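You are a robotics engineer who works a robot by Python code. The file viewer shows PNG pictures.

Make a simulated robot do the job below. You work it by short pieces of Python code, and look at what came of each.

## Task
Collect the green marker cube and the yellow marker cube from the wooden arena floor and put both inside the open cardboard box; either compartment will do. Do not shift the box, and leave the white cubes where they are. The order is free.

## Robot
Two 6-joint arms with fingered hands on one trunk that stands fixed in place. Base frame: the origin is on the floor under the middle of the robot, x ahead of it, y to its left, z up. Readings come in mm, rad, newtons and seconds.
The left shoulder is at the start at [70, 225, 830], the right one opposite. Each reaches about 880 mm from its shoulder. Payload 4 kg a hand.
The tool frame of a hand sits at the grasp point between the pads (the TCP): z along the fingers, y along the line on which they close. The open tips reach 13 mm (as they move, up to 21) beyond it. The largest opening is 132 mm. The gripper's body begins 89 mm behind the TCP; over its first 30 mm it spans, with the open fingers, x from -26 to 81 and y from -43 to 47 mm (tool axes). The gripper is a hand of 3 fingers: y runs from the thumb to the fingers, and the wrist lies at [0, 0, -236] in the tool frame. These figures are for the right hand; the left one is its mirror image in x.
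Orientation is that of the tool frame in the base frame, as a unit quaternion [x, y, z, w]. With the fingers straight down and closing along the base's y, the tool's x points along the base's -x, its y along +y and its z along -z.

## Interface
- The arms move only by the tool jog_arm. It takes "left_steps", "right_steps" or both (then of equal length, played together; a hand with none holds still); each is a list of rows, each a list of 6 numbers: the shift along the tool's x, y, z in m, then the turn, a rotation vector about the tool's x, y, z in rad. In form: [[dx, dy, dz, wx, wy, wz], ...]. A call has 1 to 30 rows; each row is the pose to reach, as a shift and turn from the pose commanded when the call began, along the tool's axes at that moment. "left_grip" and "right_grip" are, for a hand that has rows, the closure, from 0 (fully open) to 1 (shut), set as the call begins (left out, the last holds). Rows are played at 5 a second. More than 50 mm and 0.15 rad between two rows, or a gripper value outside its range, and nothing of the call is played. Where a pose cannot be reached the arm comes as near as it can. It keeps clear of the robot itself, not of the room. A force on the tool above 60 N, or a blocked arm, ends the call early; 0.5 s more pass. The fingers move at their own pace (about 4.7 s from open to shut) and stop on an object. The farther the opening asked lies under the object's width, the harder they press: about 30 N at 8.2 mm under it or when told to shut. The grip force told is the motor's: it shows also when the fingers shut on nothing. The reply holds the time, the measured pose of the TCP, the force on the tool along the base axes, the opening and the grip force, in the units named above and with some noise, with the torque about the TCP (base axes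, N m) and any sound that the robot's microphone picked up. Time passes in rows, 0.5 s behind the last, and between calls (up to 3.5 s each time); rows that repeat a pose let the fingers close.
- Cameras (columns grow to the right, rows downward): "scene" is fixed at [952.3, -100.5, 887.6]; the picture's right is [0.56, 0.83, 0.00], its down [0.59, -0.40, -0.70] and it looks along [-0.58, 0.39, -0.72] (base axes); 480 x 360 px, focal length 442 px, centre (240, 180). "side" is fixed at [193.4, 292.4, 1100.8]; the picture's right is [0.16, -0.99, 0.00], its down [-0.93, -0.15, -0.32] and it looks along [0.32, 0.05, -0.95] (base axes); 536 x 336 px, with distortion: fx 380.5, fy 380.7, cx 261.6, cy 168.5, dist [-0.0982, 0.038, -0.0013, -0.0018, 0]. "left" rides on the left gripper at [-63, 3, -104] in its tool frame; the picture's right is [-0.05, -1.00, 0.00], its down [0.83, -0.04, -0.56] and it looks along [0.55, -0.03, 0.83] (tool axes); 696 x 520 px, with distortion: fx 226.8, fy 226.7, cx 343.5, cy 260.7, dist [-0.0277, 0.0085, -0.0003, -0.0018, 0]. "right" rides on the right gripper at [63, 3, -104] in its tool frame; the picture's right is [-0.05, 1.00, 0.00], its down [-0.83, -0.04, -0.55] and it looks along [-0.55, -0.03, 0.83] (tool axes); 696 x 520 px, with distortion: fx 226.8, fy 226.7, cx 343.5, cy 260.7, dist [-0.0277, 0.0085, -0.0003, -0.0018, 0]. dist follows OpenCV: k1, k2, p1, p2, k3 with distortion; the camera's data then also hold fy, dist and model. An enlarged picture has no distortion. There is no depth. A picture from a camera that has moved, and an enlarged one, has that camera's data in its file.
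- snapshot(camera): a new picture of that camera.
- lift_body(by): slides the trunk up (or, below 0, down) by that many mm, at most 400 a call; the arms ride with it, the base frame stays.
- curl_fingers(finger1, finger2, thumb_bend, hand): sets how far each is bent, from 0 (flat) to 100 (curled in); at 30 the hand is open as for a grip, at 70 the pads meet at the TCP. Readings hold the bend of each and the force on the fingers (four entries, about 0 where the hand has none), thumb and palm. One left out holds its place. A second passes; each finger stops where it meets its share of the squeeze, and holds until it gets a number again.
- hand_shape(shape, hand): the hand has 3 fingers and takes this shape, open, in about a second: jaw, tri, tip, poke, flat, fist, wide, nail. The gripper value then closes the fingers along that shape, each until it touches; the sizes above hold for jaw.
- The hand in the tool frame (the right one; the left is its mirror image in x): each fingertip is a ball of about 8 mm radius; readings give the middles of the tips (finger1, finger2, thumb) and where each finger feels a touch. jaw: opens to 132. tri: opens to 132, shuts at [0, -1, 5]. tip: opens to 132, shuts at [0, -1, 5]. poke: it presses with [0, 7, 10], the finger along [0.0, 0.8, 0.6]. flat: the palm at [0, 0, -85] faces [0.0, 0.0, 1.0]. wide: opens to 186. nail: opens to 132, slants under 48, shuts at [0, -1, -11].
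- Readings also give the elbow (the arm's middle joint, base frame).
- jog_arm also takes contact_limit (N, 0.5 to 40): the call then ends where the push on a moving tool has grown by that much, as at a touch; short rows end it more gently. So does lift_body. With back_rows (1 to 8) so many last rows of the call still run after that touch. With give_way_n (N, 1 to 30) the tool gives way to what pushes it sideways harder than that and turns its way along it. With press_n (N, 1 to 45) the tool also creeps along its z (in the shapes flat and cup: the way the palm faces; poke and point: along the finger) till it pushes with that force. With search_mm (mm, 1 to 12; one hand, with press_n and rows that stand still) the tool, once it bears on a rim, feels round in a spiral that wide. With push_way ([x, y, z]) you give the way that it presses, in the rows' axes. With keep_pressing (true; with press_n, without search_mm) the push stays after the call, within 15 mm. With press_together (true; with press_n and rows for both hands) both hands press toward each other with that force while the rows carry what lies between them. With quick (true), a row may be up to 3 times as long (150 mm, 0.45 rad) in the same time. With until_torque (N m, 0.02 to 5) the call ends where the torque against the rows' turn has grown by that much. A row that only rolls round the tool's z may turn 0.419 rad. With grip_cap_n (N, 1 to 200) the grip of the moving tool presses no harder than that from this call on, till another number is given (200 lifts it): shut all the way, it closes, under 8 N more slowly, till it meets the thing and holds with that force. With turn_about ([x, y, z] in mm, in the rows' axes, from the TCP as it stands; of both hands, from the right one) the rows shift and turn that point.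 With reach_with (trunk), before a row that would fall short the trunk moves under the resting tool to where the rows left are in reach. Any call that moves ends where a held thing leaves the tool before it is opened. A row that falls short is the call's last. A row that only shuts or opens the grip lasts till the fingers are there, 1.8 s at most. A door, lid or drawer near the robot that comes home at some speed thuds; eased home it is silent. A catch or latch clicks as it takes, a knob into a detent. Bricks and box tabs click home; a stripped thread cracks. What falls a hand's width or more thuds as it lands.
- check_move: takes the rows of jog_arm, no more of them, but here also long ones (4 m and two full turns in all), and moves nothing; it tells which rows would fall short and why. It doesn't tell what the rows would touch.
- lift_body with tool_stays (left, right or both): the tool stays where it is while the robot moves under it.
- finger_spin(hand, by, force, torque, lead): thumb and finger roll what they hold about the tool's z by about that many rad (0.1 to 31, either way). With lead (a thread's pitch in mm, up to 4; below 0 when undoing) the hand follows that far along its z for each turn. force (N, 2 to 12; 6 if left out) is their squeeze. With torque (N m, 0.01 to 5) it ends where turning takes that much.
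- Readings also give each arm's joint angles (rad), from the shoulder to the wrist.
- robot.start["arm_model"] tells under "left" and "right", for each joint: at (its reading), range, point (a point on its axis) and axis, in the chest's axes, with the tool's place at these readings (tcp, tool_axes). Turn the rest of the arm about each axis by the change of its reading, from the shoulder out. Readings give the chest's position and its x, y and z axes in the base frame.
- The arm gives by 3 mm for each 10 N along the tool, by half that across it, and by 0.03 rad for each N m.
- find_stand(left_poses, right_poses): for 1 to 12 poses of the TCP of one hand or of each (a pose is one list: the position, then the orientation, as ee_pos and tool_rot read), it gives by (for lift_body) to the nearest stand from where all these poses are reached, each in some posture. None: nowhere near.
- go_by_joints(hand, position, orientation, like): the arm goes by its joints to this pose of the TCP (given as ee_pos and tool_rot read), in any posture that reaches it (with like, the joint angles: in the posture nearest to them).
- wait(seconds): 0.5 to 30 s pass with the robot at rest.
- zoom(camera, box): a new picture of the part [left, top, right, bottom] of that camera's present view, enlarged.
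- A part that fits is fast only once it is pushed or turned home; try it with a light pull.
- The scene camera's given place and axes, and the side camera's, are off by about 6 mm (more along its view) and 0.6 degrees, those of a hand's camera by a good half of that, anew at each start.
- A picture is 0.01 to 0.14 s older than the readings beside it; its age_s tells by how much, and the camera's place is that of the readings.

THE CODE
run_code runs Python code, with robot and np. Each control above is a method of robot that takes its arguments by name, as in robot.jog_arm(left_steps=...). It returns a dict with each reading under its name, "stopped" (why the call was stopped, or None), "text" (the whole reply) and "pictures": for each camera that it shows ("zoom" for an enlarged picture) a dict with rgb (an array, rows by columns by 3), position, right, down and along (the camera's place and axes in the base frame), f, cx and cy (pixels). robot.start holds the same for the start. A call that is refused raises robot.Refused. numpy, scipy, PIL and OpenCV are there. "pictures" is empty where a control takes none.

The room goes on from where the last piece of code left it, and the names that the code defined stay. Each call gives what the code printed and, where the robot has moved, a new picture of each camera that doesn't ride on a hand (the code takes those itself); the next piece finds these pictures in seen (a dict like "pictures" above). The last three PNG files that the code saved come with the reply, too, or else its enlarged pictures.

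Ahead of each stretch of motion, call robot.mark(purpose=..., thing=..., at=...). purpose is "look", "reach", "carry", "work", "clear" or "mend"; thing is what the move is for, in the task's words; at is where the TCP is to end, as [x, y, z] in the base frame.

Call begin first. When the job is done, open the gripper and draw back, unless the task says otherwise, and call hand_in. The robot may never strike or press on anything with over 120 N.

Request:
begin()

```text
The code runs in /workdir/runs/start0.
t: 0.0
left_ee_pos: [229.5, 700.7, 325.5]
left_tool_rot: [0.0, 1.0, 0.001, 0.0]
left_ft_force: [0.0, 0.1, -0.1]
left_moment: [0.01, 0.0, 0.02]
left_grip_width: 132.0
left_finger_force: 0.1
left_shape: jaw
left_bend: [30.0, 30.0, 30.0]
left_finger forces: [0.0, 0.0, 0.0, 0.0, 0.0, 0.1]
left_fingertips: [[-12.8, 74.2, 5.5], [12.6, 73.9, 5.3], [-0.1, -75.5, 4.3]]
left_joint angles: [2.253, 1.693, 0.0, 1.15, 1.96, 0.723, -2.227]
left_elbow: [60.7, 545.7, 782.0]
right_ee_pos: [625.8, 4.0, 440.2]
right_tool_rot: [0.002, 1.0, -0.001, 0.0]
right_ft_force: [0.1, 0.5, 0.1]
right_moment: [0.02, 0.0, -0.01]
right_grip_width: 131.9
right_finger_force: 0.1
right_shape: jaw
right_bend: [30.0, 30.0, 30.0]
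right_finger forces: [0.0, 0.0, 0.1, 0.0, 0.0, 0.1]
right_fingertips: [[11.1, 74.1, 5.1], [-11.4, 74.1, 5.4], [-0.9, -75.3, 3.9]]
right_joint angles: [1.749, -0.424, 0.0, 0.841, 0.08, -0.878, -1.199]
right_elbow: [362.1, -93.3, 851.7]
trunk travel left (down, up): [-363.0, 477.0]
chest position: [16.2, -0.5, 840.8]
chest axes: [[0.9998, -0.0001, -0.019], [0.0001, 1.0, -0.0001], [0.019, 0.0001, 0.9998]]
at 0 s; pictures: scene, side
```

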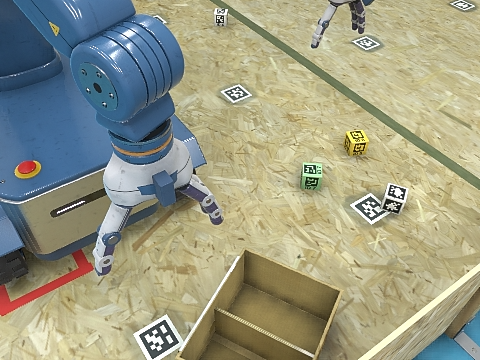

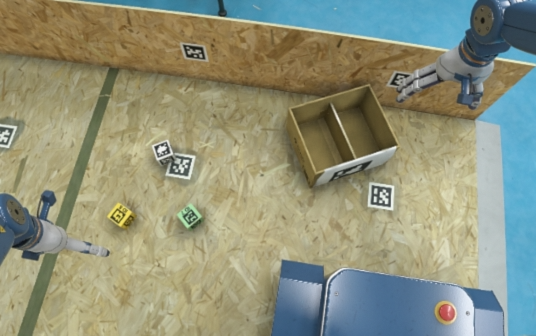

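```python
from PIL import Image
import cv2
print(robot.start.keys())
for k,v in robot.start['pictures'].items():
    print(k,{a:b for a,b in v.items() if a!='rgb'})
print(robot.start['arm_model'])
def save(p,name):
    Image.fromarray(np.asarray(p['rgb']).astype(np.uint8)).save(name)
Z={}
def zoom(cam,box,name):
    r=robot.zoom(camera=cam,box=box)
    p=r['pictures']['zoom']; Z[name]=p; save(p,name+'.png')
    print(name,p['rgb'].shape,{a:b for a,b in p.items() if a!='rgb'})
    return p
zoom('scene',[285,115,425,230],'sc_c')
zoom('side',[95,125,225,245],'si_c')
zoom('side',[275,70,415,215],'si_b')
```

```text
dict_keys(['stopped', 'text', 't', 'left_ee_pos', 'left_tool_rot', 'left_ft_force', 'left_moment', 'left_grip_width', 'left_finger_force', 'left_shape', 'left_bend', 'left_finger forces', 'left_fingertips', 'left_joint angles', 'left_elbow', 'right_ee_pos', 'right_tool_rot', 'right_ft_force', 'right_moment', 'right_grip_width', 'right_finger_force', 'right_shape', 'right_bend', 'right_finger forces', 'right_fingertips', 'right_joint angles', 'right_elbow', 'trunk travel left (down, up)', 'chest position', 'chest axes', 'pictures', 'arm_model'])
scene {'position': array([ 952.3, -100.5,  887.6]), 'right': array([0.5648, 0.8252, 0.    ]), 'down': array([ 0.5901, -0.4039, -0.6991]), 'along': array([-0.5769,  0.3948, -0.7151]), 'f': 442.1, 'cx': 240.0, 'cy': 180.0, 'age_s': 0.059}
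right {'position': array([562.7,   7.9, 544.7]), 'right': array([ 0.0545,  0.9985, -0.0039]), 'down': array([ 0.8304, -0.0431,  0.5556]), 'along': array([ 0.5546, -0.0335, -0.8314]), 'f': 226.8, 'cx': 343.5, 'cy': 260.7, 'fy': 226.7, 'dist': array([-0.0277,  0.0085, -0.0003, -0.0018,  0.    ]), 'model': 'radial', 'age_s': 0.015}
left {'position': array([292. , 702.7, 428.3]), 'right': array([ 0.0528, -0.9986, -0.0012]), 'down': array([-0.8291, -0.0445,  0.5574]), 'along': array([-0.5567, -0.0284, -0.8303]), 'f': 226.8, 'cx': 343.5, 'cy': 260.7, 'fy': 226.7, 'dist': array([-0.0277,  0.0085, -0.0003, -0.0018,  0.    ]), 'model': 'radial', 'age_s': 0.02}
side {'position': array([ 193.4,  292.4, 1100.8]), 'right': array([ 0.1596, -0.9872,  0.    ]), 'down': array([-0.9341, -0.151 , -0.3235]), 'along': array([ 0.3193,  0.0516, -0.9462]), 'f': 380.5, 'cx': 261.6, 'cy': 168.5, 'fy': 380.7, 'dist': array([-0.0982,  0.038 , -0.0013, -0.0018,  0.    ]), 'model': 'radial', 'age_s': 0.074}
{'left': {'at': [2.25305, 1.69297, 0.0, 1.15, 1.96035, 0.72326, -2.22739], 'range': [[-1.15192, 2.96706], [-0.40143, 2.56563], [0.0, 0.0], [0.03491, 2.51327], [-2.86234, 2.86234], [-2.00713, 2.00713], [-3.00197, 3.00197]], 'point': [[54.4, 154.9, -9.6], [54.4, 224.9, -9.6], [45.4, 321.0, -17.2], [43.7, 545.1, -57.8], [89.2, 613.5, -124.7], [208.1, 701.0, -282.2], [210.1, 701.1, -337.1]], 'axis': [[0.0, -1.0, -0.0001], [-0.6453, -0.0001, 0.764], [0.0, 0.0, 0.0], [-0.7583, -0.1219, -0.6405], [-0.5509, -0.4055, 0.7294], [-0.6105, 0.7918, -0.0208], [-0.0363, -0.0017, 0.9993]], 'slides': [False, False, False, False, False, False, False], 'tcp': [216.7, 701.4, -518.4], 'tool_axes': [[-0.9993, -0.0005, -0.0363], [-0.0006, 1.0, 0.0016], [0.0363, 0.0017, -0.9993]]}, 'right': {'at': [1.74795, -0.42499, 0.0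, 0.8409, 0.08029, -0.87755, -1.19869], 'range': [[-1.15192, 2.96706], [-0.40143, 2.56563], [0.0, 0.0], [0.03491, 2.51327], [-2.86234, 2.86234], [-2.00713, 2.00713], [-3.00197, 3.00197]], 'point': [[54.4, -155.1, -9.6], [54.4, -225.1, -9.6], [140.9, -185.2, 7.6], [348.5, -92.1, 18.3], [439.8, -54.9, -20.3], [599.8, 4.4, -152.6], [601.9, 4.2, -207.5]], 'axis': [[0.0, -1.0, -0.0001], [0.195, 0.0001, -0.9808], [0.0, 0.0, 0.0], [-0.4043, 0.9111, -0.0803], [0.7411, 0.2749, -0.6125], [0.3601, -0.9328, 0.0171], [0.0377, -0.0037, -0.9993]], 'slides': [False, False, False, False, False, False, False], 'tcp': [608.7, 3.5, -388.7], 'tool_axes': [[-0.9993, 0.0033, -0.0377], [0.0034, 1.0, -0.0036], [0.0377, -0.0037, -0.9993]]}}
sc_c (360, 480, 3) {'position': array([ 952.3, -100.5,  887.6]), 'right': array([0.5648, 0.8252, 0.    ]), 'down': array([ 0.5901, -0.4039, -0.6991]), 'along': array([-0.5769,  0.3948, -0.7151]), 'f': 1383.8, 'cx': -120.0, 'cy': 203.5, 'age_s': 0.059}
si_c (332, 536, 3) {'position': array([ 193.4,  292.4, 1100.8]), 'right': array([ 0.1596, -0.9872,  0.    ]), 'down': array([-0.9341, -0.151 , -0.3235]), 'along': array([ 0.3193,  0.0516, -0.9462]), 'f': 1032.2, 'cx': 548.0, 'cy': 119.6, 'age_s': 0.074}
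si_b (332, 536, 3) {'position': array([ 193.4,  292.4, 1100.8]), 'right': array([ 0.1596, -0.9872,  0.    ]), 'down': array([-0.9341, -0.151 , -0.3235]), 'along': array([ 0.3193,  0.0516, -0.9462]), 'f': 853.1, 'cx': 76.8, 'cy': 225.4, 'age_s': 0.074}
at 0 s; pictures: sc_c.png, si_c.png, si_b.png
```

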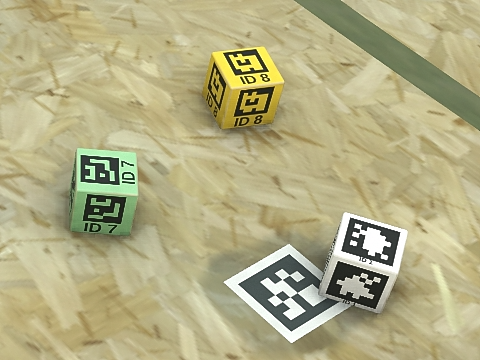

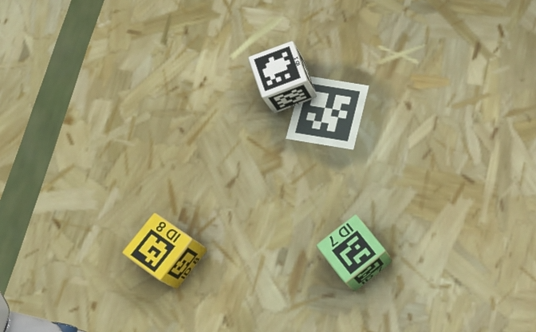

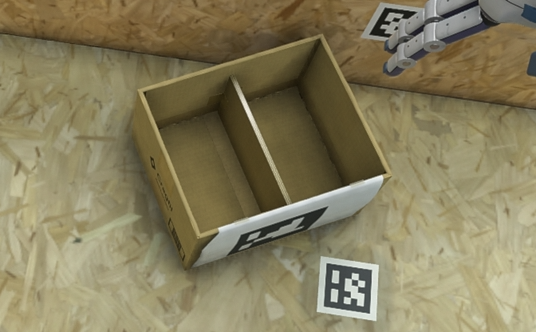

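```python
zoom('scene',[290,152,340,198],'sc_g')
zoom('scene',[335,120,380,165],'sc_y')
zoom('side',[170,195,210,235],'si_g')
zoom('side',[103,195,143,235],'si_y')
def cat(names,out,sc=1):
    ims=[np.asarray(Z[n]['rgb']).astype(np.uint8) for n in names]
    h=max(i.shape[0] for i in ims)
    ims=[np.pad(i,((0,h-i.shape[0]),(0,0),(0,0))) for i in ims]
    Image.fromarray(np.hstack(ims)).save(out)
cat(['sc_g','sc_y'],'a.png');cat(['si_g','si_y'],'b.png')
Z['L0']=robot.snapshot(camera='left')['pictures']['left'];Z['R0']=robot.snapshot(camera='right')['pictures']['right']
cat(['L0','R0'],'c.png')
```

```text
sc_g (360, 480, 3) {'position': array([ 952.3, -100.5,  887.6]), 'right': array([0.5648, 0.8252, 0.    ]), 'down': array([ 0.5901, -0.4039, -0.6991]), 'along': array([-0.5769,  0.3948, -0.7151]), 'f': 3459.6, 'cx': -347.0, 'cy': 219.1, 'age_s': 0.059}
sc_y (360, 480, 3) {'position': array([ 952.3, -100.5,  887.6]), 'right': array([0.5648, 0.8252, 0.    ]), 'down': array([ 0.5901, -0.4039, -0.6991]), 'along': array([-0.5769,  0.3948, -0.7151]), 'f': 3536.5, 'cx': -700.0, 'cy': 480.0, 'age_s': 0.059}
si_g (332, 536, 3) {'position': array([ 193.4,  292.4, 1100.8]), 'right': array([ 0.1596, -0.9872,  0.    ]), 'down': array([-0.9341, -0.151 , -0.3235]), 'along': array([ 0.3193,  0.0516, -0.9462]), 'f': 3121.1, 'cx': 858.5, 'cy': -217.9, 'age_s': 0.074}
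si_y (332, 536, 3) {'position': array([ 193.4,  292.4, 1100.8]), 'right': array([ 0.1596, -0.9872,  0.    ]), 'down': array([-0.9341, -0.151 , -0.3235]), 'along': array([ 0.3193,  0.0516, -0.9462]), 'f': 3074.6, 'cx': 1403.2, 'cy': -216.1, 'age_s': 0.074}
at 0 s; pictures: a.png, b.png, c.png
```

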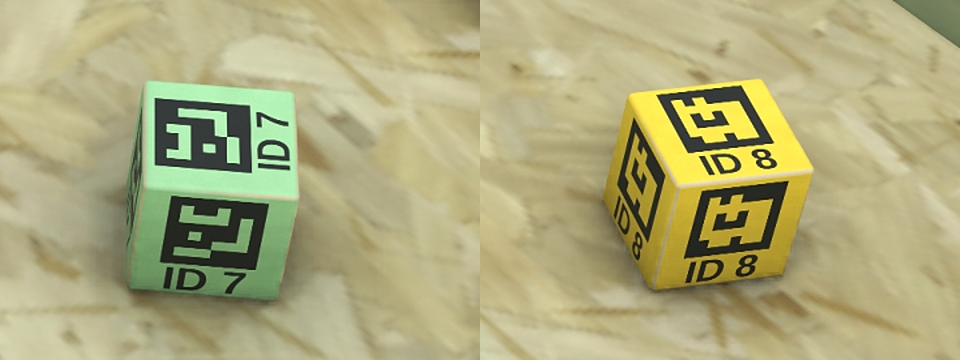

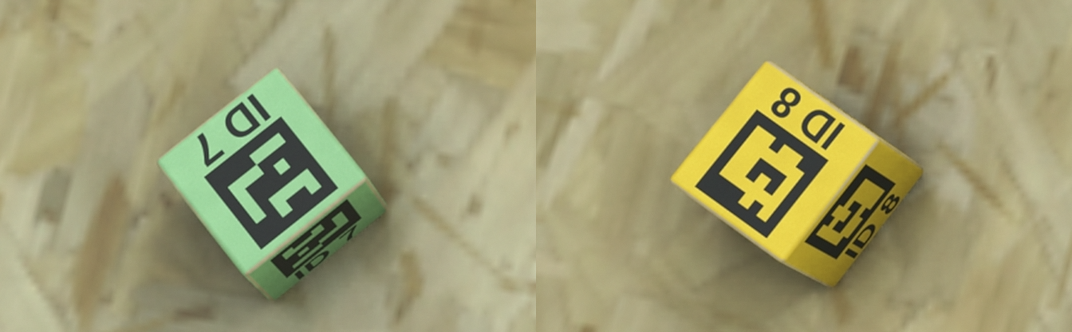

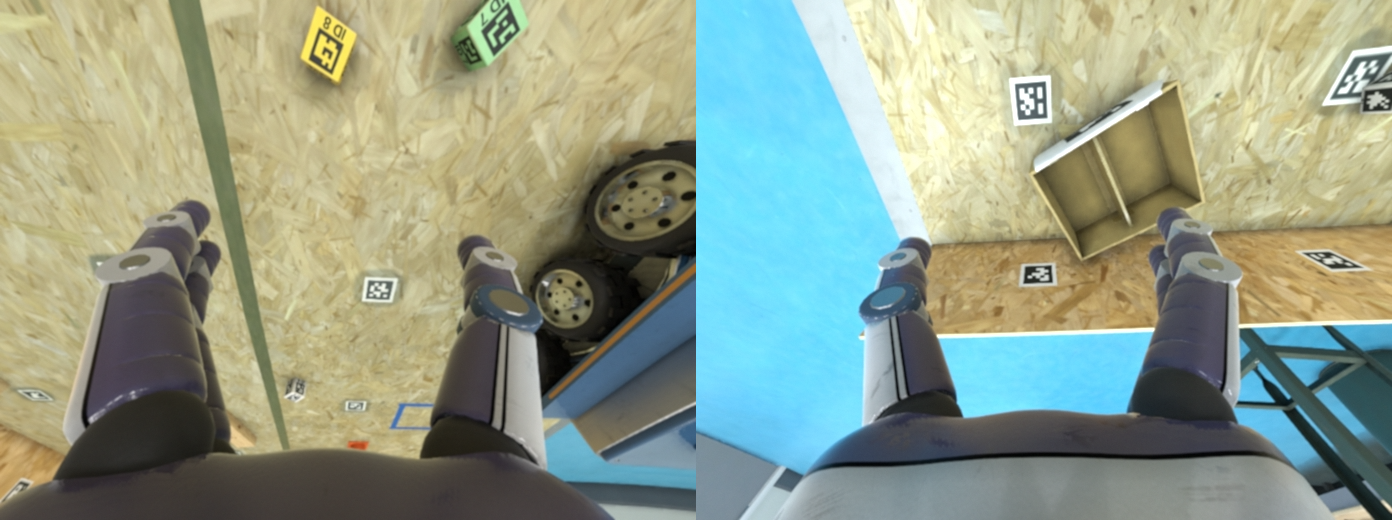

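```python
def ray(p,uv):
    fy=p.get('fy',p['f'])
    if 'dist' in p and p['dist'] is not None:
        K=np.array([[p['f'],0,p['cx']],[0,fy,p['cy']],[0,0,1.]])
        x,y=cv2.undistortPoints(np.array([[uv]],float),K,np.array(p['dist'],float))[0,0]
    else:
        x=(uv[0]-p['cx'])/p['f'];y=(uv[1]-p['cy'])/fy
    d=np.array(p['along'])+x*np.array(p['right'])+y*np.array(p['down'])
    return np.array(p['position'],float),d/np.linalg.norm(d)
def tri(*obs):
    A=np.zeros((3,3));b=np.zeros(3);rs=[ray(p,uv) for p,uv in obs]
    for o,d in rs:
        M=np.eye(3)-np.outer(d,d);A+=M;b+=M@o
    X=np.linalg.solve(A,b)
    return X,[round(np.linalg.norm(np.cross(X-o,d)),1) for o,d in rs]
def onz(p,uv,z):
    o,d=ray(p,uv);return o+d*(z-o[2])/d[2]
def proj(p,X):
    v=np.array(X,float)-p['position'];x=v@p['right']/(v@p['along']);y=v@p['down']/(v@p['along'])
    if 'dist' in p:
        k1,k2,p1,p2,k3=p['dist'];r2=x*x+y*y;s=1+k1*r2+k2*r2*r2
        x,y=x*s+2*p1*x*y+p2*(r2+2*x*x),y*s+p1*(r2+2*y*y)+2*p2*x*y
    return np.array([p['cx']+p['f']*x,p['cy']+p.get('fy',p['f'])*y])
np.set_printoptions(precision=3,suppress=True)
for nm,a,b,prs in [('g','sc_g','si_g',[((299,198),(277,68)),((295,93),(158,161)),((145,82),(247,274)),((141,188),(367,180))]),
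                   ('y','sc_y','si_y',[((196,186),(341,139)),((335,171),(231,61)),((283,79),(134,180)),((148,94),(247,261))])]:
    P=[]
    for u,v in prs:
        X,e=tri((Z[a],u),(Z[b],v));P.append(X);print(nm,X,e)
    P=np.array(P);print('centre',P.mean(0))
    for i in range(4):
        d=P[(i+1)%4]-P[i];print(np.linalg.norm(d),np.degrees(np.arctan2(d[1],d[0])))
print(onz(Z['sc_g'],(128,288),0),onz(Z['sc_g'],(278,300),0),onz(Z['si_g'],(385,208),0),onz(Z['si_g'],(271,301),0))
zoom('scene',[165,240,355,360],'sc_b')
zoom('right',[320,60,530,280],'r_b')
cat(['sc_b','r_b'],'a.png')
```

```text
g [408.939 527.188  75.515] [np.float64(2.1), np.float64(2.1)]
g [371.277 559.016  76.669] [np.float64(2.0), np.float64(2.0)]
g [338.743 520.789  77.069] [np.float64(1.5), np.float64(1.5)]
g [375.885 488.485  75.106] [np.float64(1.1), np.float64(1.1)]
centre [373.711 523.869  76.09 ]
49.323375977869816 139.79867655514317
50.19938348975392 -130.40010983674173
49.26408228002741 -41.014073796241476
50.89806209101269 49.50146645379873
y [356.706 683.905  77.642] [np.float64(1.3), np.float64(1.3)]
y [377.642 729.464  76.833] [np.float64(2.2), np.float64(2.2)]
y [332.362 749.454  78.484] [np.float64(2.2), np.float64(2.2)]
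y [311.589 703.556  79.012] [np.float64(1.7), np.float64(1.7)]
centre [344.575 716.595  77.993]
50.14629232219674 65.31939318488253
49.52395333445695 156.1792351106708
50.383087241977904 -114.35121533448199
49.23009650317209 -23.53662961754351
[358.636 508.327  -0.   ] [392.804 548.026   0.   ] [379.717 493.323   0.   ] [340.864 526.127   0.   ]
sc_b (360, 480, 3) {'position': array([ 952.3, -100.5,  887.6]), 'right': array([0.565, 0.825, 0.   ]), 'down': array([ 0.59 , -0.404, -0.699]), 'along': array([-0.577,  0.395, -0.715]), 'f': 1116.8, 'cx': 189.5, 'cy': -94.7, 'age_s': 0.059}
r_b (517, 696, 3) {'position': array([562.7,   7.9, 544.7]), 'right': array([ 0.054,  0.999, -0.004]), 'down': array([ 0.83 , -0.043,  0.556]), 'along': array([ 0.555, -0.034, -0.831]), 'f': 520.1, 'cx': 154.8, 'cy': 471.9, 'age_s': 0.015}
at 0 s; pictures: sc_b.png, r_b.png, a.png
```

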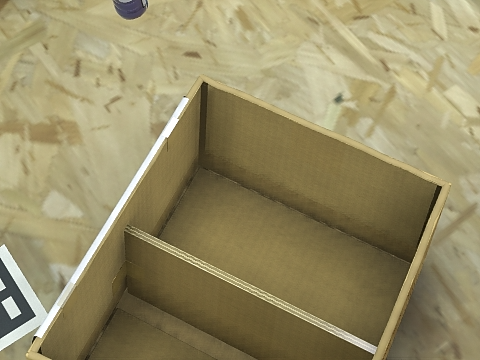

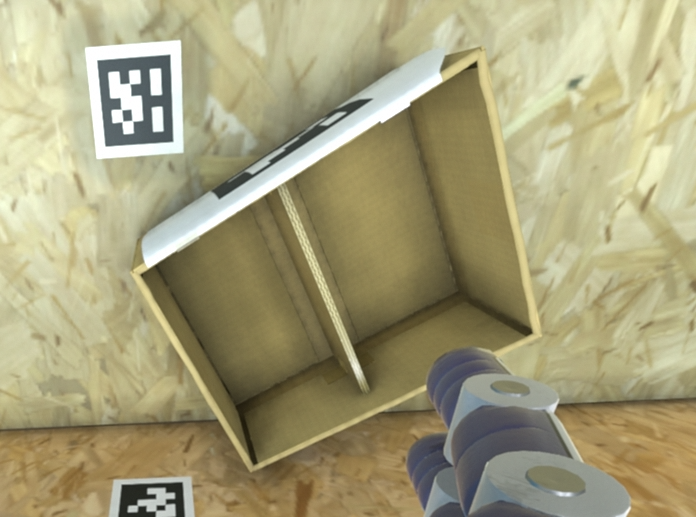

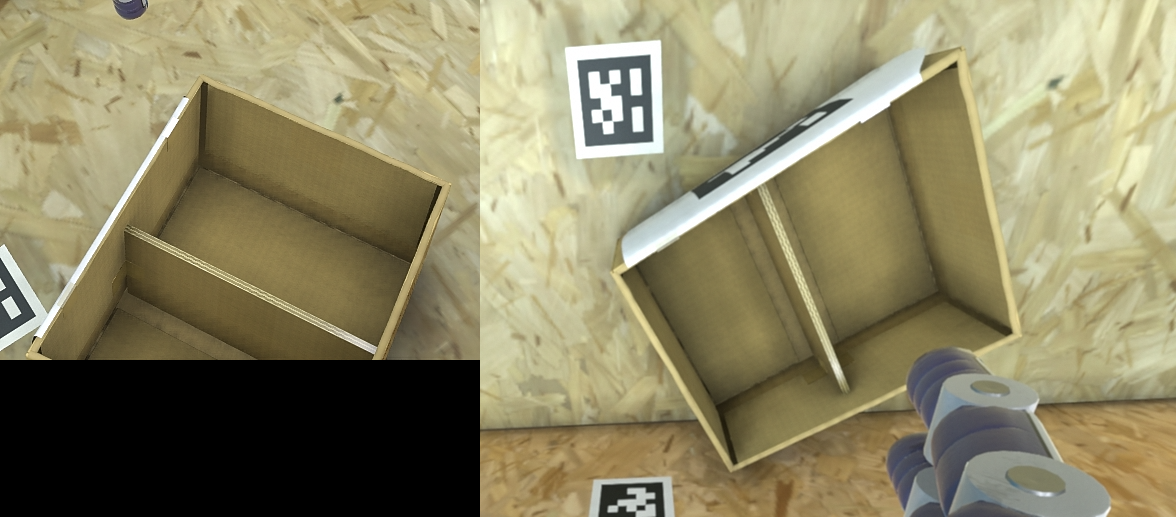

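```python
for u,v in [((85,47),(377,320)),((181,41),(317,314)),((184,153),(321,256)),((96,159),(378,263))]:
    print('M1',*tri((Z['r_b'],u),(Z['si_b'],v)))
for u,v,w in [((483,48),(197,238),(200,75)),((541,335),(137,90),(451,184)),((252,471),(322,35),None),((132,272),(391,177),(26,355)),((283,187),(288,203),(127,229)),((366,391),(233,78),(377,350))]:
    o=[(Z['r_b'],u),(Z['si_b'],v)]+([(Z['sc_b'],w)] if w else [])
    print('box',*tri(*o))
zoom('left',[285,0,375,90],'l_y')
zoom('left',[440,0,540,85],'l_g')
cat(['l_y','l_g'],'a.png')
zoom('scene',[345,180,415,230],'sc_w');zoom('side',[148,135,202,185],'si_w');zoom('right',[615,35,696,125],'r_w')
cat(['sc_w','si_w','r_w'],'b.png')
zoom('scene',[125,305,195,360],'sc_m');zoom('scene',[210,75,260,112],'sc_m2');zoom('left',[350,265,410,315],'l_m2')
cat(['sc_m','sc_m2','l_m2'],'c.png')
```

```text
M1 [503.125 -54.554  -7.584] [np.float64(6.4), np.float64(6.4)]
M1 [501.546  24.125 -11.272] [np.float64(8.1), np.float64(8.1)]
M1 [580.264  25.41   -2.049] [np.float64(7.3), np.float64(7.3)]
M1 [582.833 -53.819  -8.905] [np.float64(5.4), np.float64(5.4)]
box [526.465 202.708 151.664] [np.float64(9.5), np.float64(5.4), np.float64(5.3)]
box [707.872 299.136 150.579] [np.float64(6.5), np.float64(5.3), np.float64(3.8)]
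box [816.252  78.166 160.883] [np.float64(5.0), np.float64(5.0)]
box [642.257 -17.427 150.397] [np.float64(8.6), np.float64(6.9), np.float64(2.1)]
box [595.618  93.639 129.071] [np.float64(8.4), np.float64(5.3), np.float64(5.4)]
box [761.459 181.668 123.408] [np.float64(5.8), np.float64(7.7), np.float64(4.2)]
l_y (517, 696, 3) {'position': array([292. , 702.7, 428.3]), 'right': array([ 0.053, -0.999, -0.001]), 'down': array([-0.829, -0.044,  0.557]), 'along': array([-0.557, -0.028, -0.83 ]), 'f': 1252.7, 'cx': 420.7, 'cy': 1472.0, 'age_s': 0.02}
l_g (517, 696, 3) {'position': array([292. , 702.7, 428.3]), 'right': array([ 0.053, -0.999, -0.001]), 'down': array([-0.829, -0.044,  0.557]), 'along': array([-0.557, -0.028, -0.83 ]), 'f': 1332.0, 'cx': -535.6, 'cy': 1568.1, 'age_s': 0.02}
sc_w (360, 480, 3) {'position': array([ 952.3, -100.5,  887.6]), 'right': array([0.565, 0.825, 0.   ]), 'down': array([ 0.59 , -0.404, -0.699]), 'along': array([-0.577,  0.395, -0.715]), 'f': 3031.3, 'cx': -720.0, 'cy': 8.6, 'age_s': 0.059}
si_w (332, 536, 3) {'position': array([ 193.4,  292.4, 1100.8]), 'right': array([ 0.16 , -0.987,  0.   ]), 'down': array([-0.934, -0.151, -0.324]), 'along': array([ 0.319,  0.052, -0.946]), 'f': 2504.4, 'cx': 840.9, 'cy': 221.9, 'age_s': 0.074}
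r_w (517, 696, 3) {'position': array([562.7,   7.9, 544.7]), 'right': array([ 0.054,  0.999, -0.004]), 'down': array([ 0.83 , -0.043,  0.556]), 'along': array([ 0.555, -0.034, -0.831]), 'f': 1267.3, 'cx': -1330.2, 'cy': 1285.7, 'age_s': 0.015}
sc_m (360, 480, 3) {'position': array([ 952.3, -100.5,  887.6]), 'right': array([0.565, 0.825, 0.   ]), 'down': array([ 0.59 , -0.404, -0.699]), 'along': array([-0.577,  0.395, -0.715]), 'f': 2893.5, 'cx': 763.6, 'cy': -818.2, 'age_s': 0.059}
sc_m2 (360, 480, 3) {'position': array([ 952.3, -100.5,  887.6]), 'right': array([0.565, 0.825, 0.   ]), 'down': array([ 0.59 , -0.404, -0.699]), 'along': array([-0.577,  0.395, -0.715]), 'f': 4243.8, 'cx': 288.0, 'cy': 1010.4, 'age_s': 0.059}
l_m2 (517, 696, 3) {'position': array([292. , 702.7, 428.3]), 'right': array([ 0.053, -0.999, -0.001]), 'down': array([-0.829, -0.044,  0.557]), 'along': array([-0.557, -0.028, -0.83 ]), 'f': 2331.5, 'cx': -29.1, 'cy': -44.6, 'age_s': 0.02}
at 0 s; pictures: sc_m2.png, l_m2.png, c.png
```

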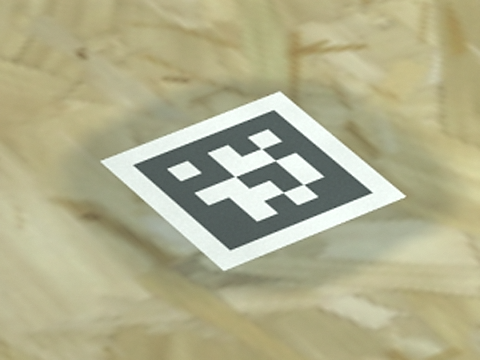

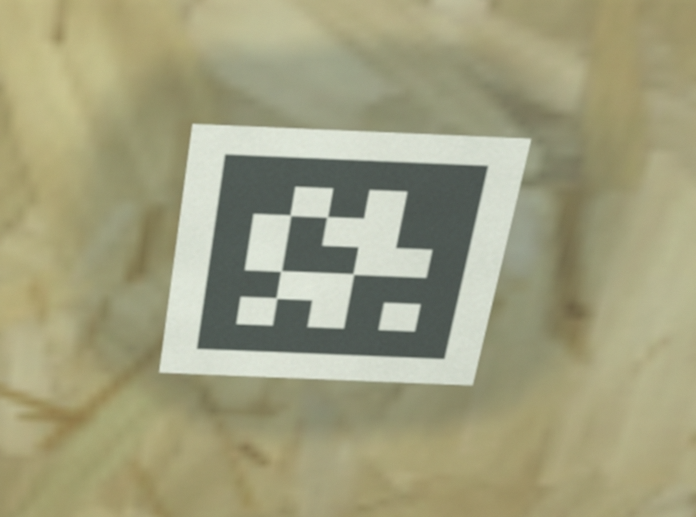

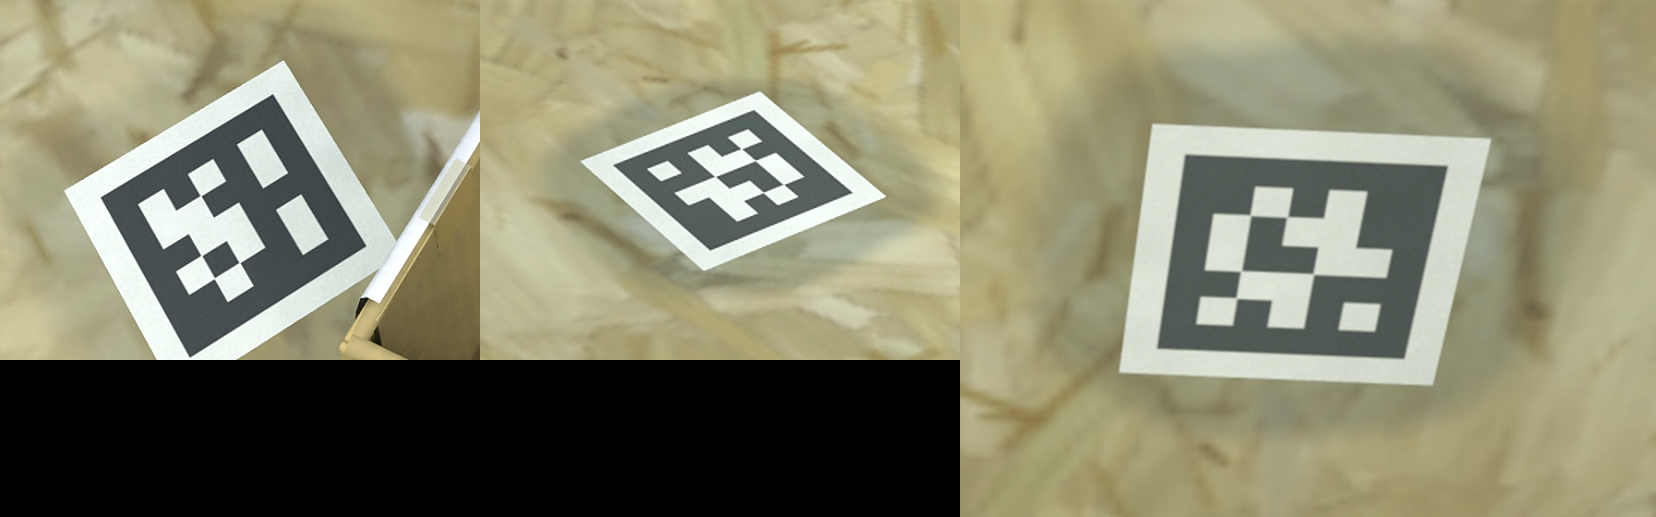

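View /workdir/runs/start0/a.png

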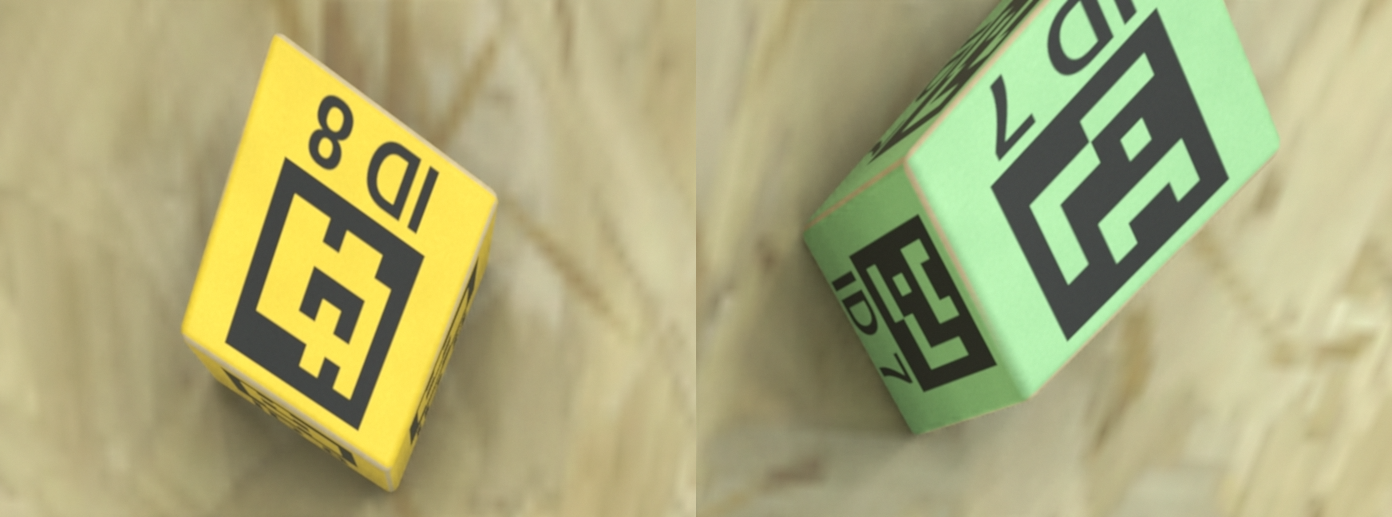

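View /workdir/runs/start0/b.png

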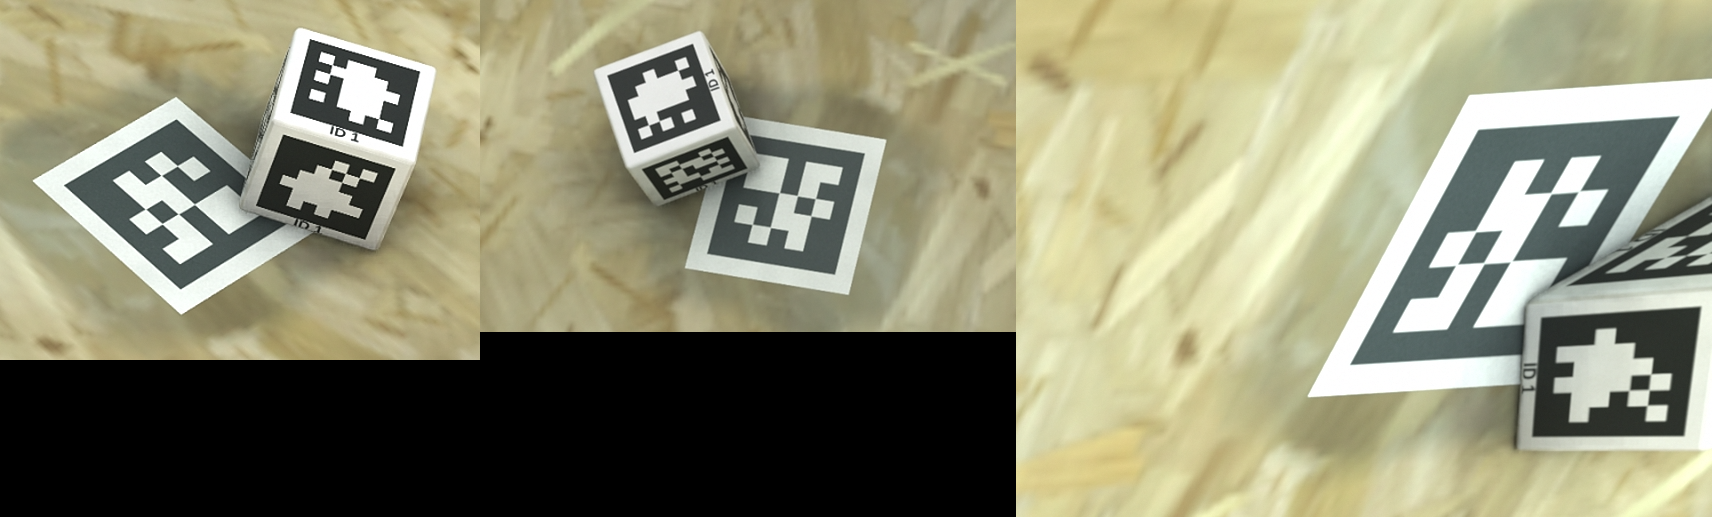

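```python
from scipy.optimize import least_squares
from scipy.spatial.transform import Rotation as Rot
OBS={
'yA':[('l_y',(286,157)),('si_y',(219,109)),('sc_y',(292,143))],
'yB':[('l_y',(422,251)),('si_y',(292,159)),('sc_y',(208,153))],
'yC':[('l_y',(359,430)),('si_y',(230,238)),('sc_y',(175,94))],
'yD':[('l_y',(226,342)),('si_y',(159,186)),('sc_y',(261,85))],
'gA':[('l_g',(295,186)),('si_g',(205,177)),('sc_g',(250,105))],
'gB':[('l_g',(462,9)),('si_g',(281,117)),('sc_g',(252,173))],
'gC':[('l_g',(533,179)),('si_g',(338,187)),('sc_g',(155,167))],
'gD':[('l_g',(372,340)),('si_g',(262,249)),('sc_g',(155,98))],
'g1':[('sc_g',(299,198)),('si_g',(277,68))],
'g2':[('sc_g',(295,93)),('si_g',(158,161)),('l_g',(207,158))],
'g3':[('sc_g',(145,82)),('si_g',(247,274)),('l_g',(330,402))],
'g4':[('sc_g',(141,188)),('si_g',(367,180)),('l_g',(585,147))],
'y1':[('sc_y',(196,186)),('si_y',(341,139)),('l_y',(499,196))],
'y2':[('sc_y',(335,171)),('si_y',(231,61)),('l_y',(277,31))],
'y3':[('sc_y',(283,79)),('si_y',(134,180)),('l_y',(180,334))],
'y4':[('sc_y',(148,94)),('si_y',(247,261)),('l_y',(392,474))],
'F2a':[('sc_m2',(101,161)),('l_m2',(473,385))],
'F2b':[('sc_m2',(280,92)),('l_m2',(159,372))],
'F2c':[('sc_m2',(406,197)),('l_m2',(192,124))],
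'F2d':[('sc_m2',(224,271)),('l_m2',(531,139))],
'F3a':[('sc_w',(33,180)),('si_w',(368,294)),('r_w',(453,95))],
'F3b':[('sc_w',(176,97)),('si_w',(205,268))],
'F3d':[('sc_w',(182,314)),('si_w',(406,140)),('r_w',(292,397))],
'F3e':[('sc_w',(64,185)),('si_w',(355,275)),('r_w',(461,130))],
'F3f':[('sc_w',(176,119)),('si_w',(226,254)),('r_w',(663,116))],
'F3g':[('sc_w',(182,289)),('si_w',(384,154)),('r_w',(335,364))],
'F1a':[('r_b',(85,47)),('si_b',(377,320)),('sc_m',(65,190))],
'F1b':[('r_b',(181,41)),('si_b',(317,314)),('sc_m',(284,61))],
'F1c':[('r_b',(184,153)),('si_b',(321,256))],
'F1d':[('r_b',(96,159)),('si_b',(378,263))],
'b1':[('r_b',(483,48)),('si_b',(197,238)),('sc_b',(200,75))],
'b2':[('r_b',(541,335)),('si_b',(137,90)),('sc_b',(451,184))],
'b3':[('r_b',(252,471)),('si_b',(322,35))],
'b4':[('r_b',(132,272)),('si_b',(391,177)),('sc_b',(26,355))],
'd1':[('si_b',(288,203)),('sc_b',(127,229))],
'd2':[('r_b',(366,391)),('si_b',(233,78))],
'i1':[('r_b',(461,295)),('si_b',(160,126))],
}
del OBS['d1'],OBS['i1']
CAM={'sc':0,'si':1,'l':2,'r':3}
def corr(n,c):
    p=dict(Z[n]);k=CAM[n.split('_')[0]];v=c[k]
    M=np.array([p['right'],p['down'],p['along']]).T
    p['position']=p['position']+M@v[:3]
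    M2=M@Rot.from_rotvec(v[3:]).as_matrix()
    p['right'],p['down'],p['along']=M2.T
    return p
def ba(z0sig=50):
    names=list(OBS)
    X0=np.array([tri(*[(Z[n],uv) for n,uv in OBS[k]])[0] for k in names])
    sig=np.array([[4,4,7,.007,.007,.007]]*2+[[2.3,2.3,4,.004,.004,.004]]*2)
    def res(x):
        c=x[:24].reshape(4,6)*sig;z0=x[24];zt=x[25];X=x[26:].reshape(-1,3);r=list(x[:24])+[z0/z0sig]
        cams={n:corr(n,c) for n in set(n for k in names for n,_ in OBS[k])}
        for k,P in zip(names,X):
            for n,uv in OBS[k]:
                r+=list((proj(cams[n],P)-uv)/(1.2 if k[0] in 'F' or k[1] in 'ABCD' else 2.5))
            if k[0]=='F': r.append((P[2]-z0)/0.3)
            if k[0] in 'gy': r.append((P[2]-zt)/0.3)
        return np.array(r)
    s=least_squares(res,np.r_[np.zeros(24),0,60,X0.ravel()])
    c=s.x[:24].reshape(4,6)*sig
    cov=np.linalg.inv(s.jac.T@s.jac)
    print('cost',s.cost,'z0',s.x[24],np.sqrt(cov[24,24]),'zt',s.x[25]);print(s.x[:24].reshape(4,6))
    return c,dict(zip(names,s.x[26:].reshape(-1,3)))
for zs in (50,1):
    C,PT=ba(zs)
    for k,v in PT.items():print(k,v)
```

```text
cost 32.74463269489747 z0 13.139445788652623 3.452298214814139 zt 64.44449424828147
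[[-0.884  0.408  0.703 -1.633  1.716 -0.799]
 [-0.238  0.205  0.277  1.676 -0.338 -0.436]
 [-0.314 -0.466  0.023 -0.096  0.627 -1.402]
 [-0.034  0.416 -1.005  0.148 -0.352  0.357]]
yA [371.423 736.617  64.518]
yB [358.979 707.718  64.48 ]
yC [329.04  720.33   64.585]
yD [342.262 749.667  64.5  ]
gA [380.188 548.628  64.608]
gB [404.573 527.61   64.668]
gC [383.953 503.282  64.438]
gD [359.464 524.112  64.591]
g1 [421.445 533.308  64.412]
g2 [383.055 566.483  64.289]
g3 [349.907 527.957  64.239]
g4 [388.552 494.777  64.24 ]
y1 [368.325 692.443  64.407]
y2 [389.052 738.309  64.361]
y3 [343.127 759.382  64.37 ]
y4 [322.106 712.617  64.406]
F2a [-103.935  558.299   13.279]
F2b [-104.476  635.087   13.105]
F2c [-27.963 635.581  13.079]
F2d [-27.479 558.758  13.176]
F3a [503.527 564.279  13.117]
F3b [503.906 640.776  13.123]
F3d [580.341 564.114  13.144]
F3e [511.943 572.365  13.118]
F3f [512.079 632.686  13.113]
F3g [571.801 572.794  13.113]
F1a [506.269 -47.458  13.189]
F1b [506.251  29.149  13.099]
F1c [583.2    29.852  13.146]
F1d [583.922 -47.094  13.151]
b1 [533.866 205.888 146.045]
b2 [716.74  304.117 144.97 ]
b3 [833.103  81.098 146.802]
b4 [650.658 -15.835 145.053]
d2 [770.416 184.383 118.26 ]
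cost 39.38552978264807 z0 1.008514618849438 0.9611286077096438 zt 53.17385477153913
[[-0.923  1.658  0.079 -1.787  1.535 -0.799]
 [-0.238  0.674  0.064  1.486 -0.347 -0.534]
 [-1.563 -1.118  1.784 -0.023  0.121 -2.027]
 [-0.853 -0.092 -0.066  0.253 -1.03  -0.248]]
yA [369.619 740.983  53.229]
yB [357.028 711.716  53.202]
yC [326.712 724.462  53.297]
yD [340.083 754.175  53.199]
gA [378.542 550.854  53.361]
gB [403.206 529.638  53.412]
gC [382.359 505.047  53.174]
gD [357.592 526.068  53.338]
g1 [420.275 535.433  53.144]
g2 [381.439 568.898  53.029]
g3 [347.928 529.944  52.977]
g4 [387.009 496.463  52.972]
y1 [366.495 696.264  53.137]
y2 [387.469 742.707  53.088]
y3 [340.953 764.007  53.091]
y4 [319.697 716.646  53.132]
F2a [-111.356  560.205    1.146]
F2b [-112.096  637.893    0.973]
F2c [-34.659 638.464   0.948]
F2d [-33.986 560.743   1.051]
F3a [503.218 566.928   1.016]
F3b [503.586 644.245   1.001]
F3d [580.949 566.801   1.026]
F3e [511.736 575.099   1.011]
F3f [511.884 636.015   0.971]
F3g [572.306 575.564   0.993]
F1a [506.103 -52.2     1.065]
F1b [506.067  25.427   0.974]
F1c [584.208  26.305   1.015]
F1d [585.    -51.754   1.019]
b1 [534.14  204.704 136.467]
b2 [719.133 304.107 135.095]
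b3 [836.766  78.704 137.614]
b4 [652.602 -19.737 135.146]
d2 [773.339 183.021 108.512]
at 0 s; pictures: none, as the robot has not moved
```

```python
C,PT=ba(50) if False else (C,PT)
AM=robot.start['arm_model']
CH=np.array(robot.start['chest position'],float);CA=np.array(robot.start['chest axes'],float).T
def fk(h,q,dz=0):
    m=AM[h];R=np.eye(3);t=np.zeros(3);pts=[]
    for i in range(7):
        p=np.array(m['point'][i]);pts.append(R@p+t)
        a=np.array(m['axis'][i])
        if np.linalg.norm(a)<.5: continue
        Ri=Rot.from_rotvec(a/np.linalg.norm(a)*(q[i]-m['at'][i])).as_matrix()
        t=t+R@(p-Ri@p);R=R@Ri
    o=CH+[0,0,dz]
    return o+CA@(R@np.array(m['tcp'])+t),CA@R@np.array(m['tool_axes']).T,[o+CA@p for p in pts]
IDX=[0,1,3,4,5,6]
def ik(h,P,R,dz,q0):
    rg=np.array(AM[h]['range'])[IDX]
    def f(x):
        q=np.zeros(7);q[IDX]=x;p,r,_=fk(h,q,dz)
        return np.r_[p-P,300*Rot.from_matrix(R.T@r).as_rotvec()]
    s=least_squares(f,np.clip(np.array(q0)[IDX],rg[:,0]+1e-4,rg[:,1]-1e-4),bounds=(rg[:,0],rg[:,1]))
    q=np.zeros(7);q[IDX]=s.x
    return q,np.linalg.norm(s.fun)
def ori(head,lx=0,ly=0):
    a=np.radians(head);y=np.array([np.cos(a),np.sin(a),0]);z=np.array([0,0,-1.]);x=np.cross(y,z)
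    return np.array([x,y,z]).T@Rot.from_rotvec(np.radians([lx,ly,0])).as_matrix()
def pose(P,R): return list(map(float,P))+list(map(float,Rot.from_matrix(R).as_quat()))
U=np.array([.881,.473,0]);V=np.array([-.473,.881,0]);BC=np.array([654.5,199.4,0])
p1=BC-40*U-15*V;p2=BC+38*U+15*V
print(p1,p2)
print(robot.find_stand(left_poses=[pose([356,726,40],ori(65.5)),pose([386,531,40],ori(49.3)),pose(p1+[0,0,45],ori(28.2)),pose(p2+[0,0,45],ori(28.2,-4))])['text'])
q=AM['left']['at']
for P,R,dz in [([229.5,700.7,325.5],ori(90),0),([356,726,325],ori(65.5),0),([356,726,135],ori(65.5),-190),([356,726,135],ori(65.5),-270),([356,726,135],ori(65.5),-350),([356,726,40],ori(65.5),-350),([400,620,180],ori(58),-350),([500,420,205],ori(45),-350),(p1+[0,0,205],ori(28.2),-350),(p1+[0,0,45],ori(28.2),-350),([386,531,205],ori(49.3),-350),([386,531,40],ori(49.3),-350),(p2+[0,0,205],ori(28.2),-350),(p2+[0,0,45],ori(28.2),-350),(p2+[0,0,45],ori(28.2,-4),-350)]:
    q,e=ik('left',np.array(P,float),R,dz,q);pts=fk('left',q,dz)[2]
    print(np.round(P),dz,q,round(e,1),'elbow',pts[3].round(),'wrist',pts[5].round())
q=AM['right']['at']
for P in ([570,-100,490],[520,-200,540]):
    q,e=ik('right',np.array(P,float),ori(90),0,q);pts=fk('right',q,0)[2];print(P,q,e,pts[3].round())
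print('base corner',[onz(robot.start['pictures']['side'],uv,z) for uv in [(281,261),(330,270),(495,291)] for z in (250,330)])
```

```text
[626.355 167.265   0.   ] [680.883 230.589   0.   ]
by: None
[230. 701. 326.] 0 [ 2.266  1.675  0.     1.153  1.947  0.754 -2.202] 0.0 elbow [ 64. 545. 786.] wrist [229. 701. 562.]
[356 726 325] 0 [ 1.707  1.102  0.     1.     2.862  0.581 -2.871] 40.7 elbow [219. 512. 820.] wrist [341. 688. 584.]
[356 726 135] -190 [ 1.707  1.102  0.     1.     2.862  0.581 -2.871] 40.7 elbow [219. 512. 630.] wrist [341. 688. 394.]
[356 726 135] -270 [ 1.805  1.134  0.     0.855  2.855  0.837 -2.927] 0.0 elbow [210. 517. 563.] wrist [356. 726. 371.]
[356 726 135] -350 [ 2.414  1.357  0.     1.024  2.154  1.063 -2.619] 0.0 elbow [138. 540. 511.] wrist [356. 726. 371.]
[356 726  40] -350 [ 1.785  1.13   0.     0.883  2.862  0.788 -2.923] 6.6 elbow [211. 516. 480.] wrist [353. 720. 279.]
[400 620 180] -350 [ 2.951  1.571  0.     1.43   1.599  1.39  -2.272] 3.6 elbow [100. 547. 475.] wrist [404. 621. 416.]
[500 420 205] -350 [ 2.423  0.657  0.     1.672  2.424  0.774 -2.268] 0.0 elbow [261. 421. 653.] wrist [500. 420. 441.]
[626. 167. 205.] -350 [ 2.105 -0.19   0.     1.331  2.862  0.698 -2.272] 96.5 elbow [358. 163. 616.] wrist [600. 144. 408.]
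[626. 167.  45.] -350 [ 1.741 -0.185  0.     1.107  2.862  0.583 -2.236] 60.2 elbow [388. 165. 504.] wrist [597. 134. 266.]
[386 531 205] -350 [ 2.967  1.511  0.     1.719  1.609  1.439 -2.132] 24.4 elbow [103. 546. 494.] wrist [417. 529. 438.]
[386 531  40] -350 [ 2.95   1.999  0.     1.619  1.134  1.4   -2.236] 0.0 elbow [ 74. 518. 343.] wrist [386. 531. 276.]
[681. 231. 205.] -350 [ 2.008 -0.056  0.     1.073  2.862  0.87  -2.424] 79.0 elbow [375. 206. 589.] wrist [648. 196. 425.]
[681. 231.  45.] -350 [ 1.626 -0.065  0.     0.807  2.862  0.76  -2.387] 64.7 elbow [393. 203. 468.] wrist [645. 188. 273.]
[681. 231.  45.] -350 [ 1.652 -0.061  0.     0.866  2.862  0.685 -2.377] 48.2 elbow [394. 205. 477.] wrist [639. 191. 274.]
[570, -100, 490] [ 2.092 -0.318  0.     1.414  0.253 -0.672 -1.492] 1.731757120956079e-13 [ 351. -125.  957.]
[520, -200, 540] [ 2.326 -0.088  0.     1.762  0.113 -0.565 -1.602] 1.4193978917094742e-11 [ 325. -197. 1029.]
base corner [array([275.476, 262.41 , 250.   ]), array([267.758, 265.23 , 330.   ]), array([272.695, 153.415, 250.   ]), array([265.239, 166.483, 330.   ]), array([ 279.418, -218.728,  250.   ]), array([ 271.33 , -170.667,  330.   ])]
at 0 s; pictures: scene, side
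```

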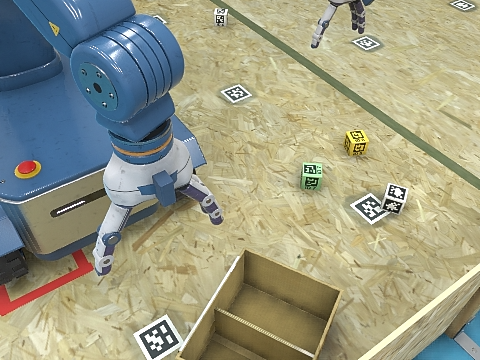

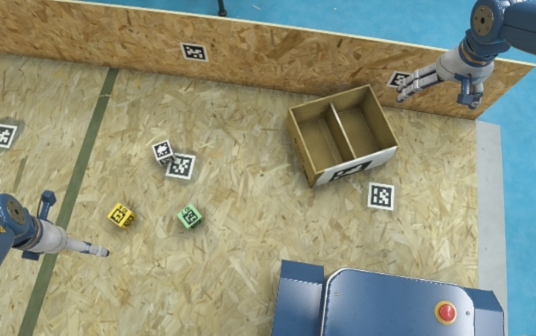

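```python
for nm,ps in [('y',pose([356,726,40],ori(65.5))),('g',pose([386,531,40],ori(49.3))),('p1',pose(p1+[0,0,45],ori(28.2))),('p1 up',pose(p1+[0,0,205],ori(28.2))),('p2',pose(p2+[0,0,45],ori(28.2))),('p2-4',pose(p2+[0,0,45],ori(28.2,-4))),('p2-8',pose(p2+[0,0,45],ori(28.2,-8))),('p2 up',pose(p2+[0,0,205],ori(28.2)))]:
    print(nm,robot.find_stand(left_poses=[ps])['text'])
q=np.array(AM['left']['at']);q[4]-=np.pi;q[5]*=-1;q[6]+=np.pi
for P,R,dz in [([229.5,700.7,325.5],ori(90),0),([356,726,325],ori(65.5),0),([356,726,135],ori(65.5),-190),([356,726,135],ori(65.5),-270),([356,726,135],ori(65.5),-350),([356,726,40],ori(65.5),-350),([356,726,100],ori(65.5),-350),([430,620,180],ori(58),-350),([530,420,205],ori(45),-350),(p1+[0,0,205],ori(28.2),-350),(p1+[0,0,45],ori(28.2),-350),([386,531,205],ori(49.3),-350),([386,531,120],ori(49.3),-350),([386,531,40],ori(49.3),-350),([386,531,40],ori(49.3),-200),(p2+[0,0,205],ori(28.2),-350),(p2+[0,0,45],ori(28.2),-350),(p2+[0,0,45],ori(28.2,-4),-350)]:
    q,e=ik('left',np.array(P,float),R,dz,q);pts=fk('left',q,dz)[2]
    print(np.round(P),dz,q,round(e,1),'elbow',pts[3].round(),'wrist',pts[5].round())
```

```text
y by: None
g by: -300.0
p1 by: None
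p1 up by: -300.0
p2 by: None
p2-4 by: None
p2-8 by: None
p2 up by: None
[230. 701. 326.] 0 [ 2.266  1.675  0.     1.153 -1.196 -0.754  0.94 ] 0.0 elbow [ 64. 545. 786.] wrist [229. 701. 562.]
[356 726 325] 0 [ 1.194  0.943  0.     0.464  0.384 -0.916 -0.006] 0.0 elbow [236. 485. 733.] wrist [356. 726. 561.]
[356 726 135] -190 [ 1.194  0.943  0.     0.464  0.384 -0.916 -0.006] 0.0 elbow [236. 485. 543.] wrist [356. 726. 371.]
[356 726 135] -270 [ 1.805  1.134  0.     0.856 -0.287 -0.837  0.215] 0.0 elbow [210. 517. 563.] wrist [356. 726. 371.]
[356 726 135] -350 [ 2.413  1.357  0.     1.024 -0.988 -1.063  0.523] 0.0 elbow [138. 540. 511.] wrist [356. 726. 371.]
[356 726  40] -350 [ 1.699  1.097  0.     0.808 -0.155 -0.828  0.155] 0.0 elbow [220. 511. 469.] wrist [356. 726. 276.]
[356 726 100] -350 [ 2.132  1.253  0.     0.965 -0.686 -0.926  0.4  ] 0.0 elbow [172. 531. 509.] wrist [356. 726. 336.]
[430 620 180] -350 [ 2.539  1.206  0.     1.343 -1.078 -1.064  0.769] 0.0 elbow [160. 526. 558.] wrist [430. 620. 416.]
[530 420 205] -350 [ 2.336  0.571  0.     1.542 -0.555 -0.79   0.763] 0.0 elbow [287. 399. 647.] wrist [530. 420. 441.]
[626. 167. 205.] -350 [ 2.105 -0.124  0.     1.213  0.081 -0.891  0.548] 0.0 elbow [361. 184. 618.] wrist [626. 167. 441.]
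[626. 167.  45.] -350 [ 1.715 -0.109  0.     0.979  0.023 -0.736  0.583] 0.0 elbow [392. 189. 497.] wrist [626. 167. 281.]
[386 531 205] -350 [ 2.967  1.511  0.     1.719 -1.533 -1.439  1.01 ] 24.4 elbow [103. 546. 494.] wrist [417. 529. 438.]
[386 531 120] -350 [ 2.771  1.571  0.     1.717 -1.626 -1.22   1.016] 7.6 elbow [ 98. 547. 469.] wrist [395. 530. 354.]
[386 531  40] -350 [ 2.95   2.     0.     1.619 -2.008 -1.4    0.905] 0.0 elbow [ 74. 518. 343.] wrist [386. 531. 276.]
[386 531  40] -200 [ 2.967  2.345  0.     1.365 -2.312 -1.195  0.708] 30.9 elbow [ 61. 455. 403.] wrist [349. 522. 285.]
[681. 231. 205.] -350 [ 1.91   0.011  0.     0.812 -0.004 -1.098  0.484] 0.0 elbow [385. 228. 559.] wrist [681. 231. 441.]
[681. 231.  45.] -350 [ 1.399  0.01   0.     0.288  0.002 -1.111  0.482] 0.0 elbow [383. 228. 395.] wrist [681. 231. 281.]
[681. 231.  45.] -350 [ 1.551 -0.003  0.     0.612 -0.043 -0.878  0.521] 0.0 elbow [392. 224. 444.] wrist [666. 223. 281.]
at 0 s; pictures: scene, side
```

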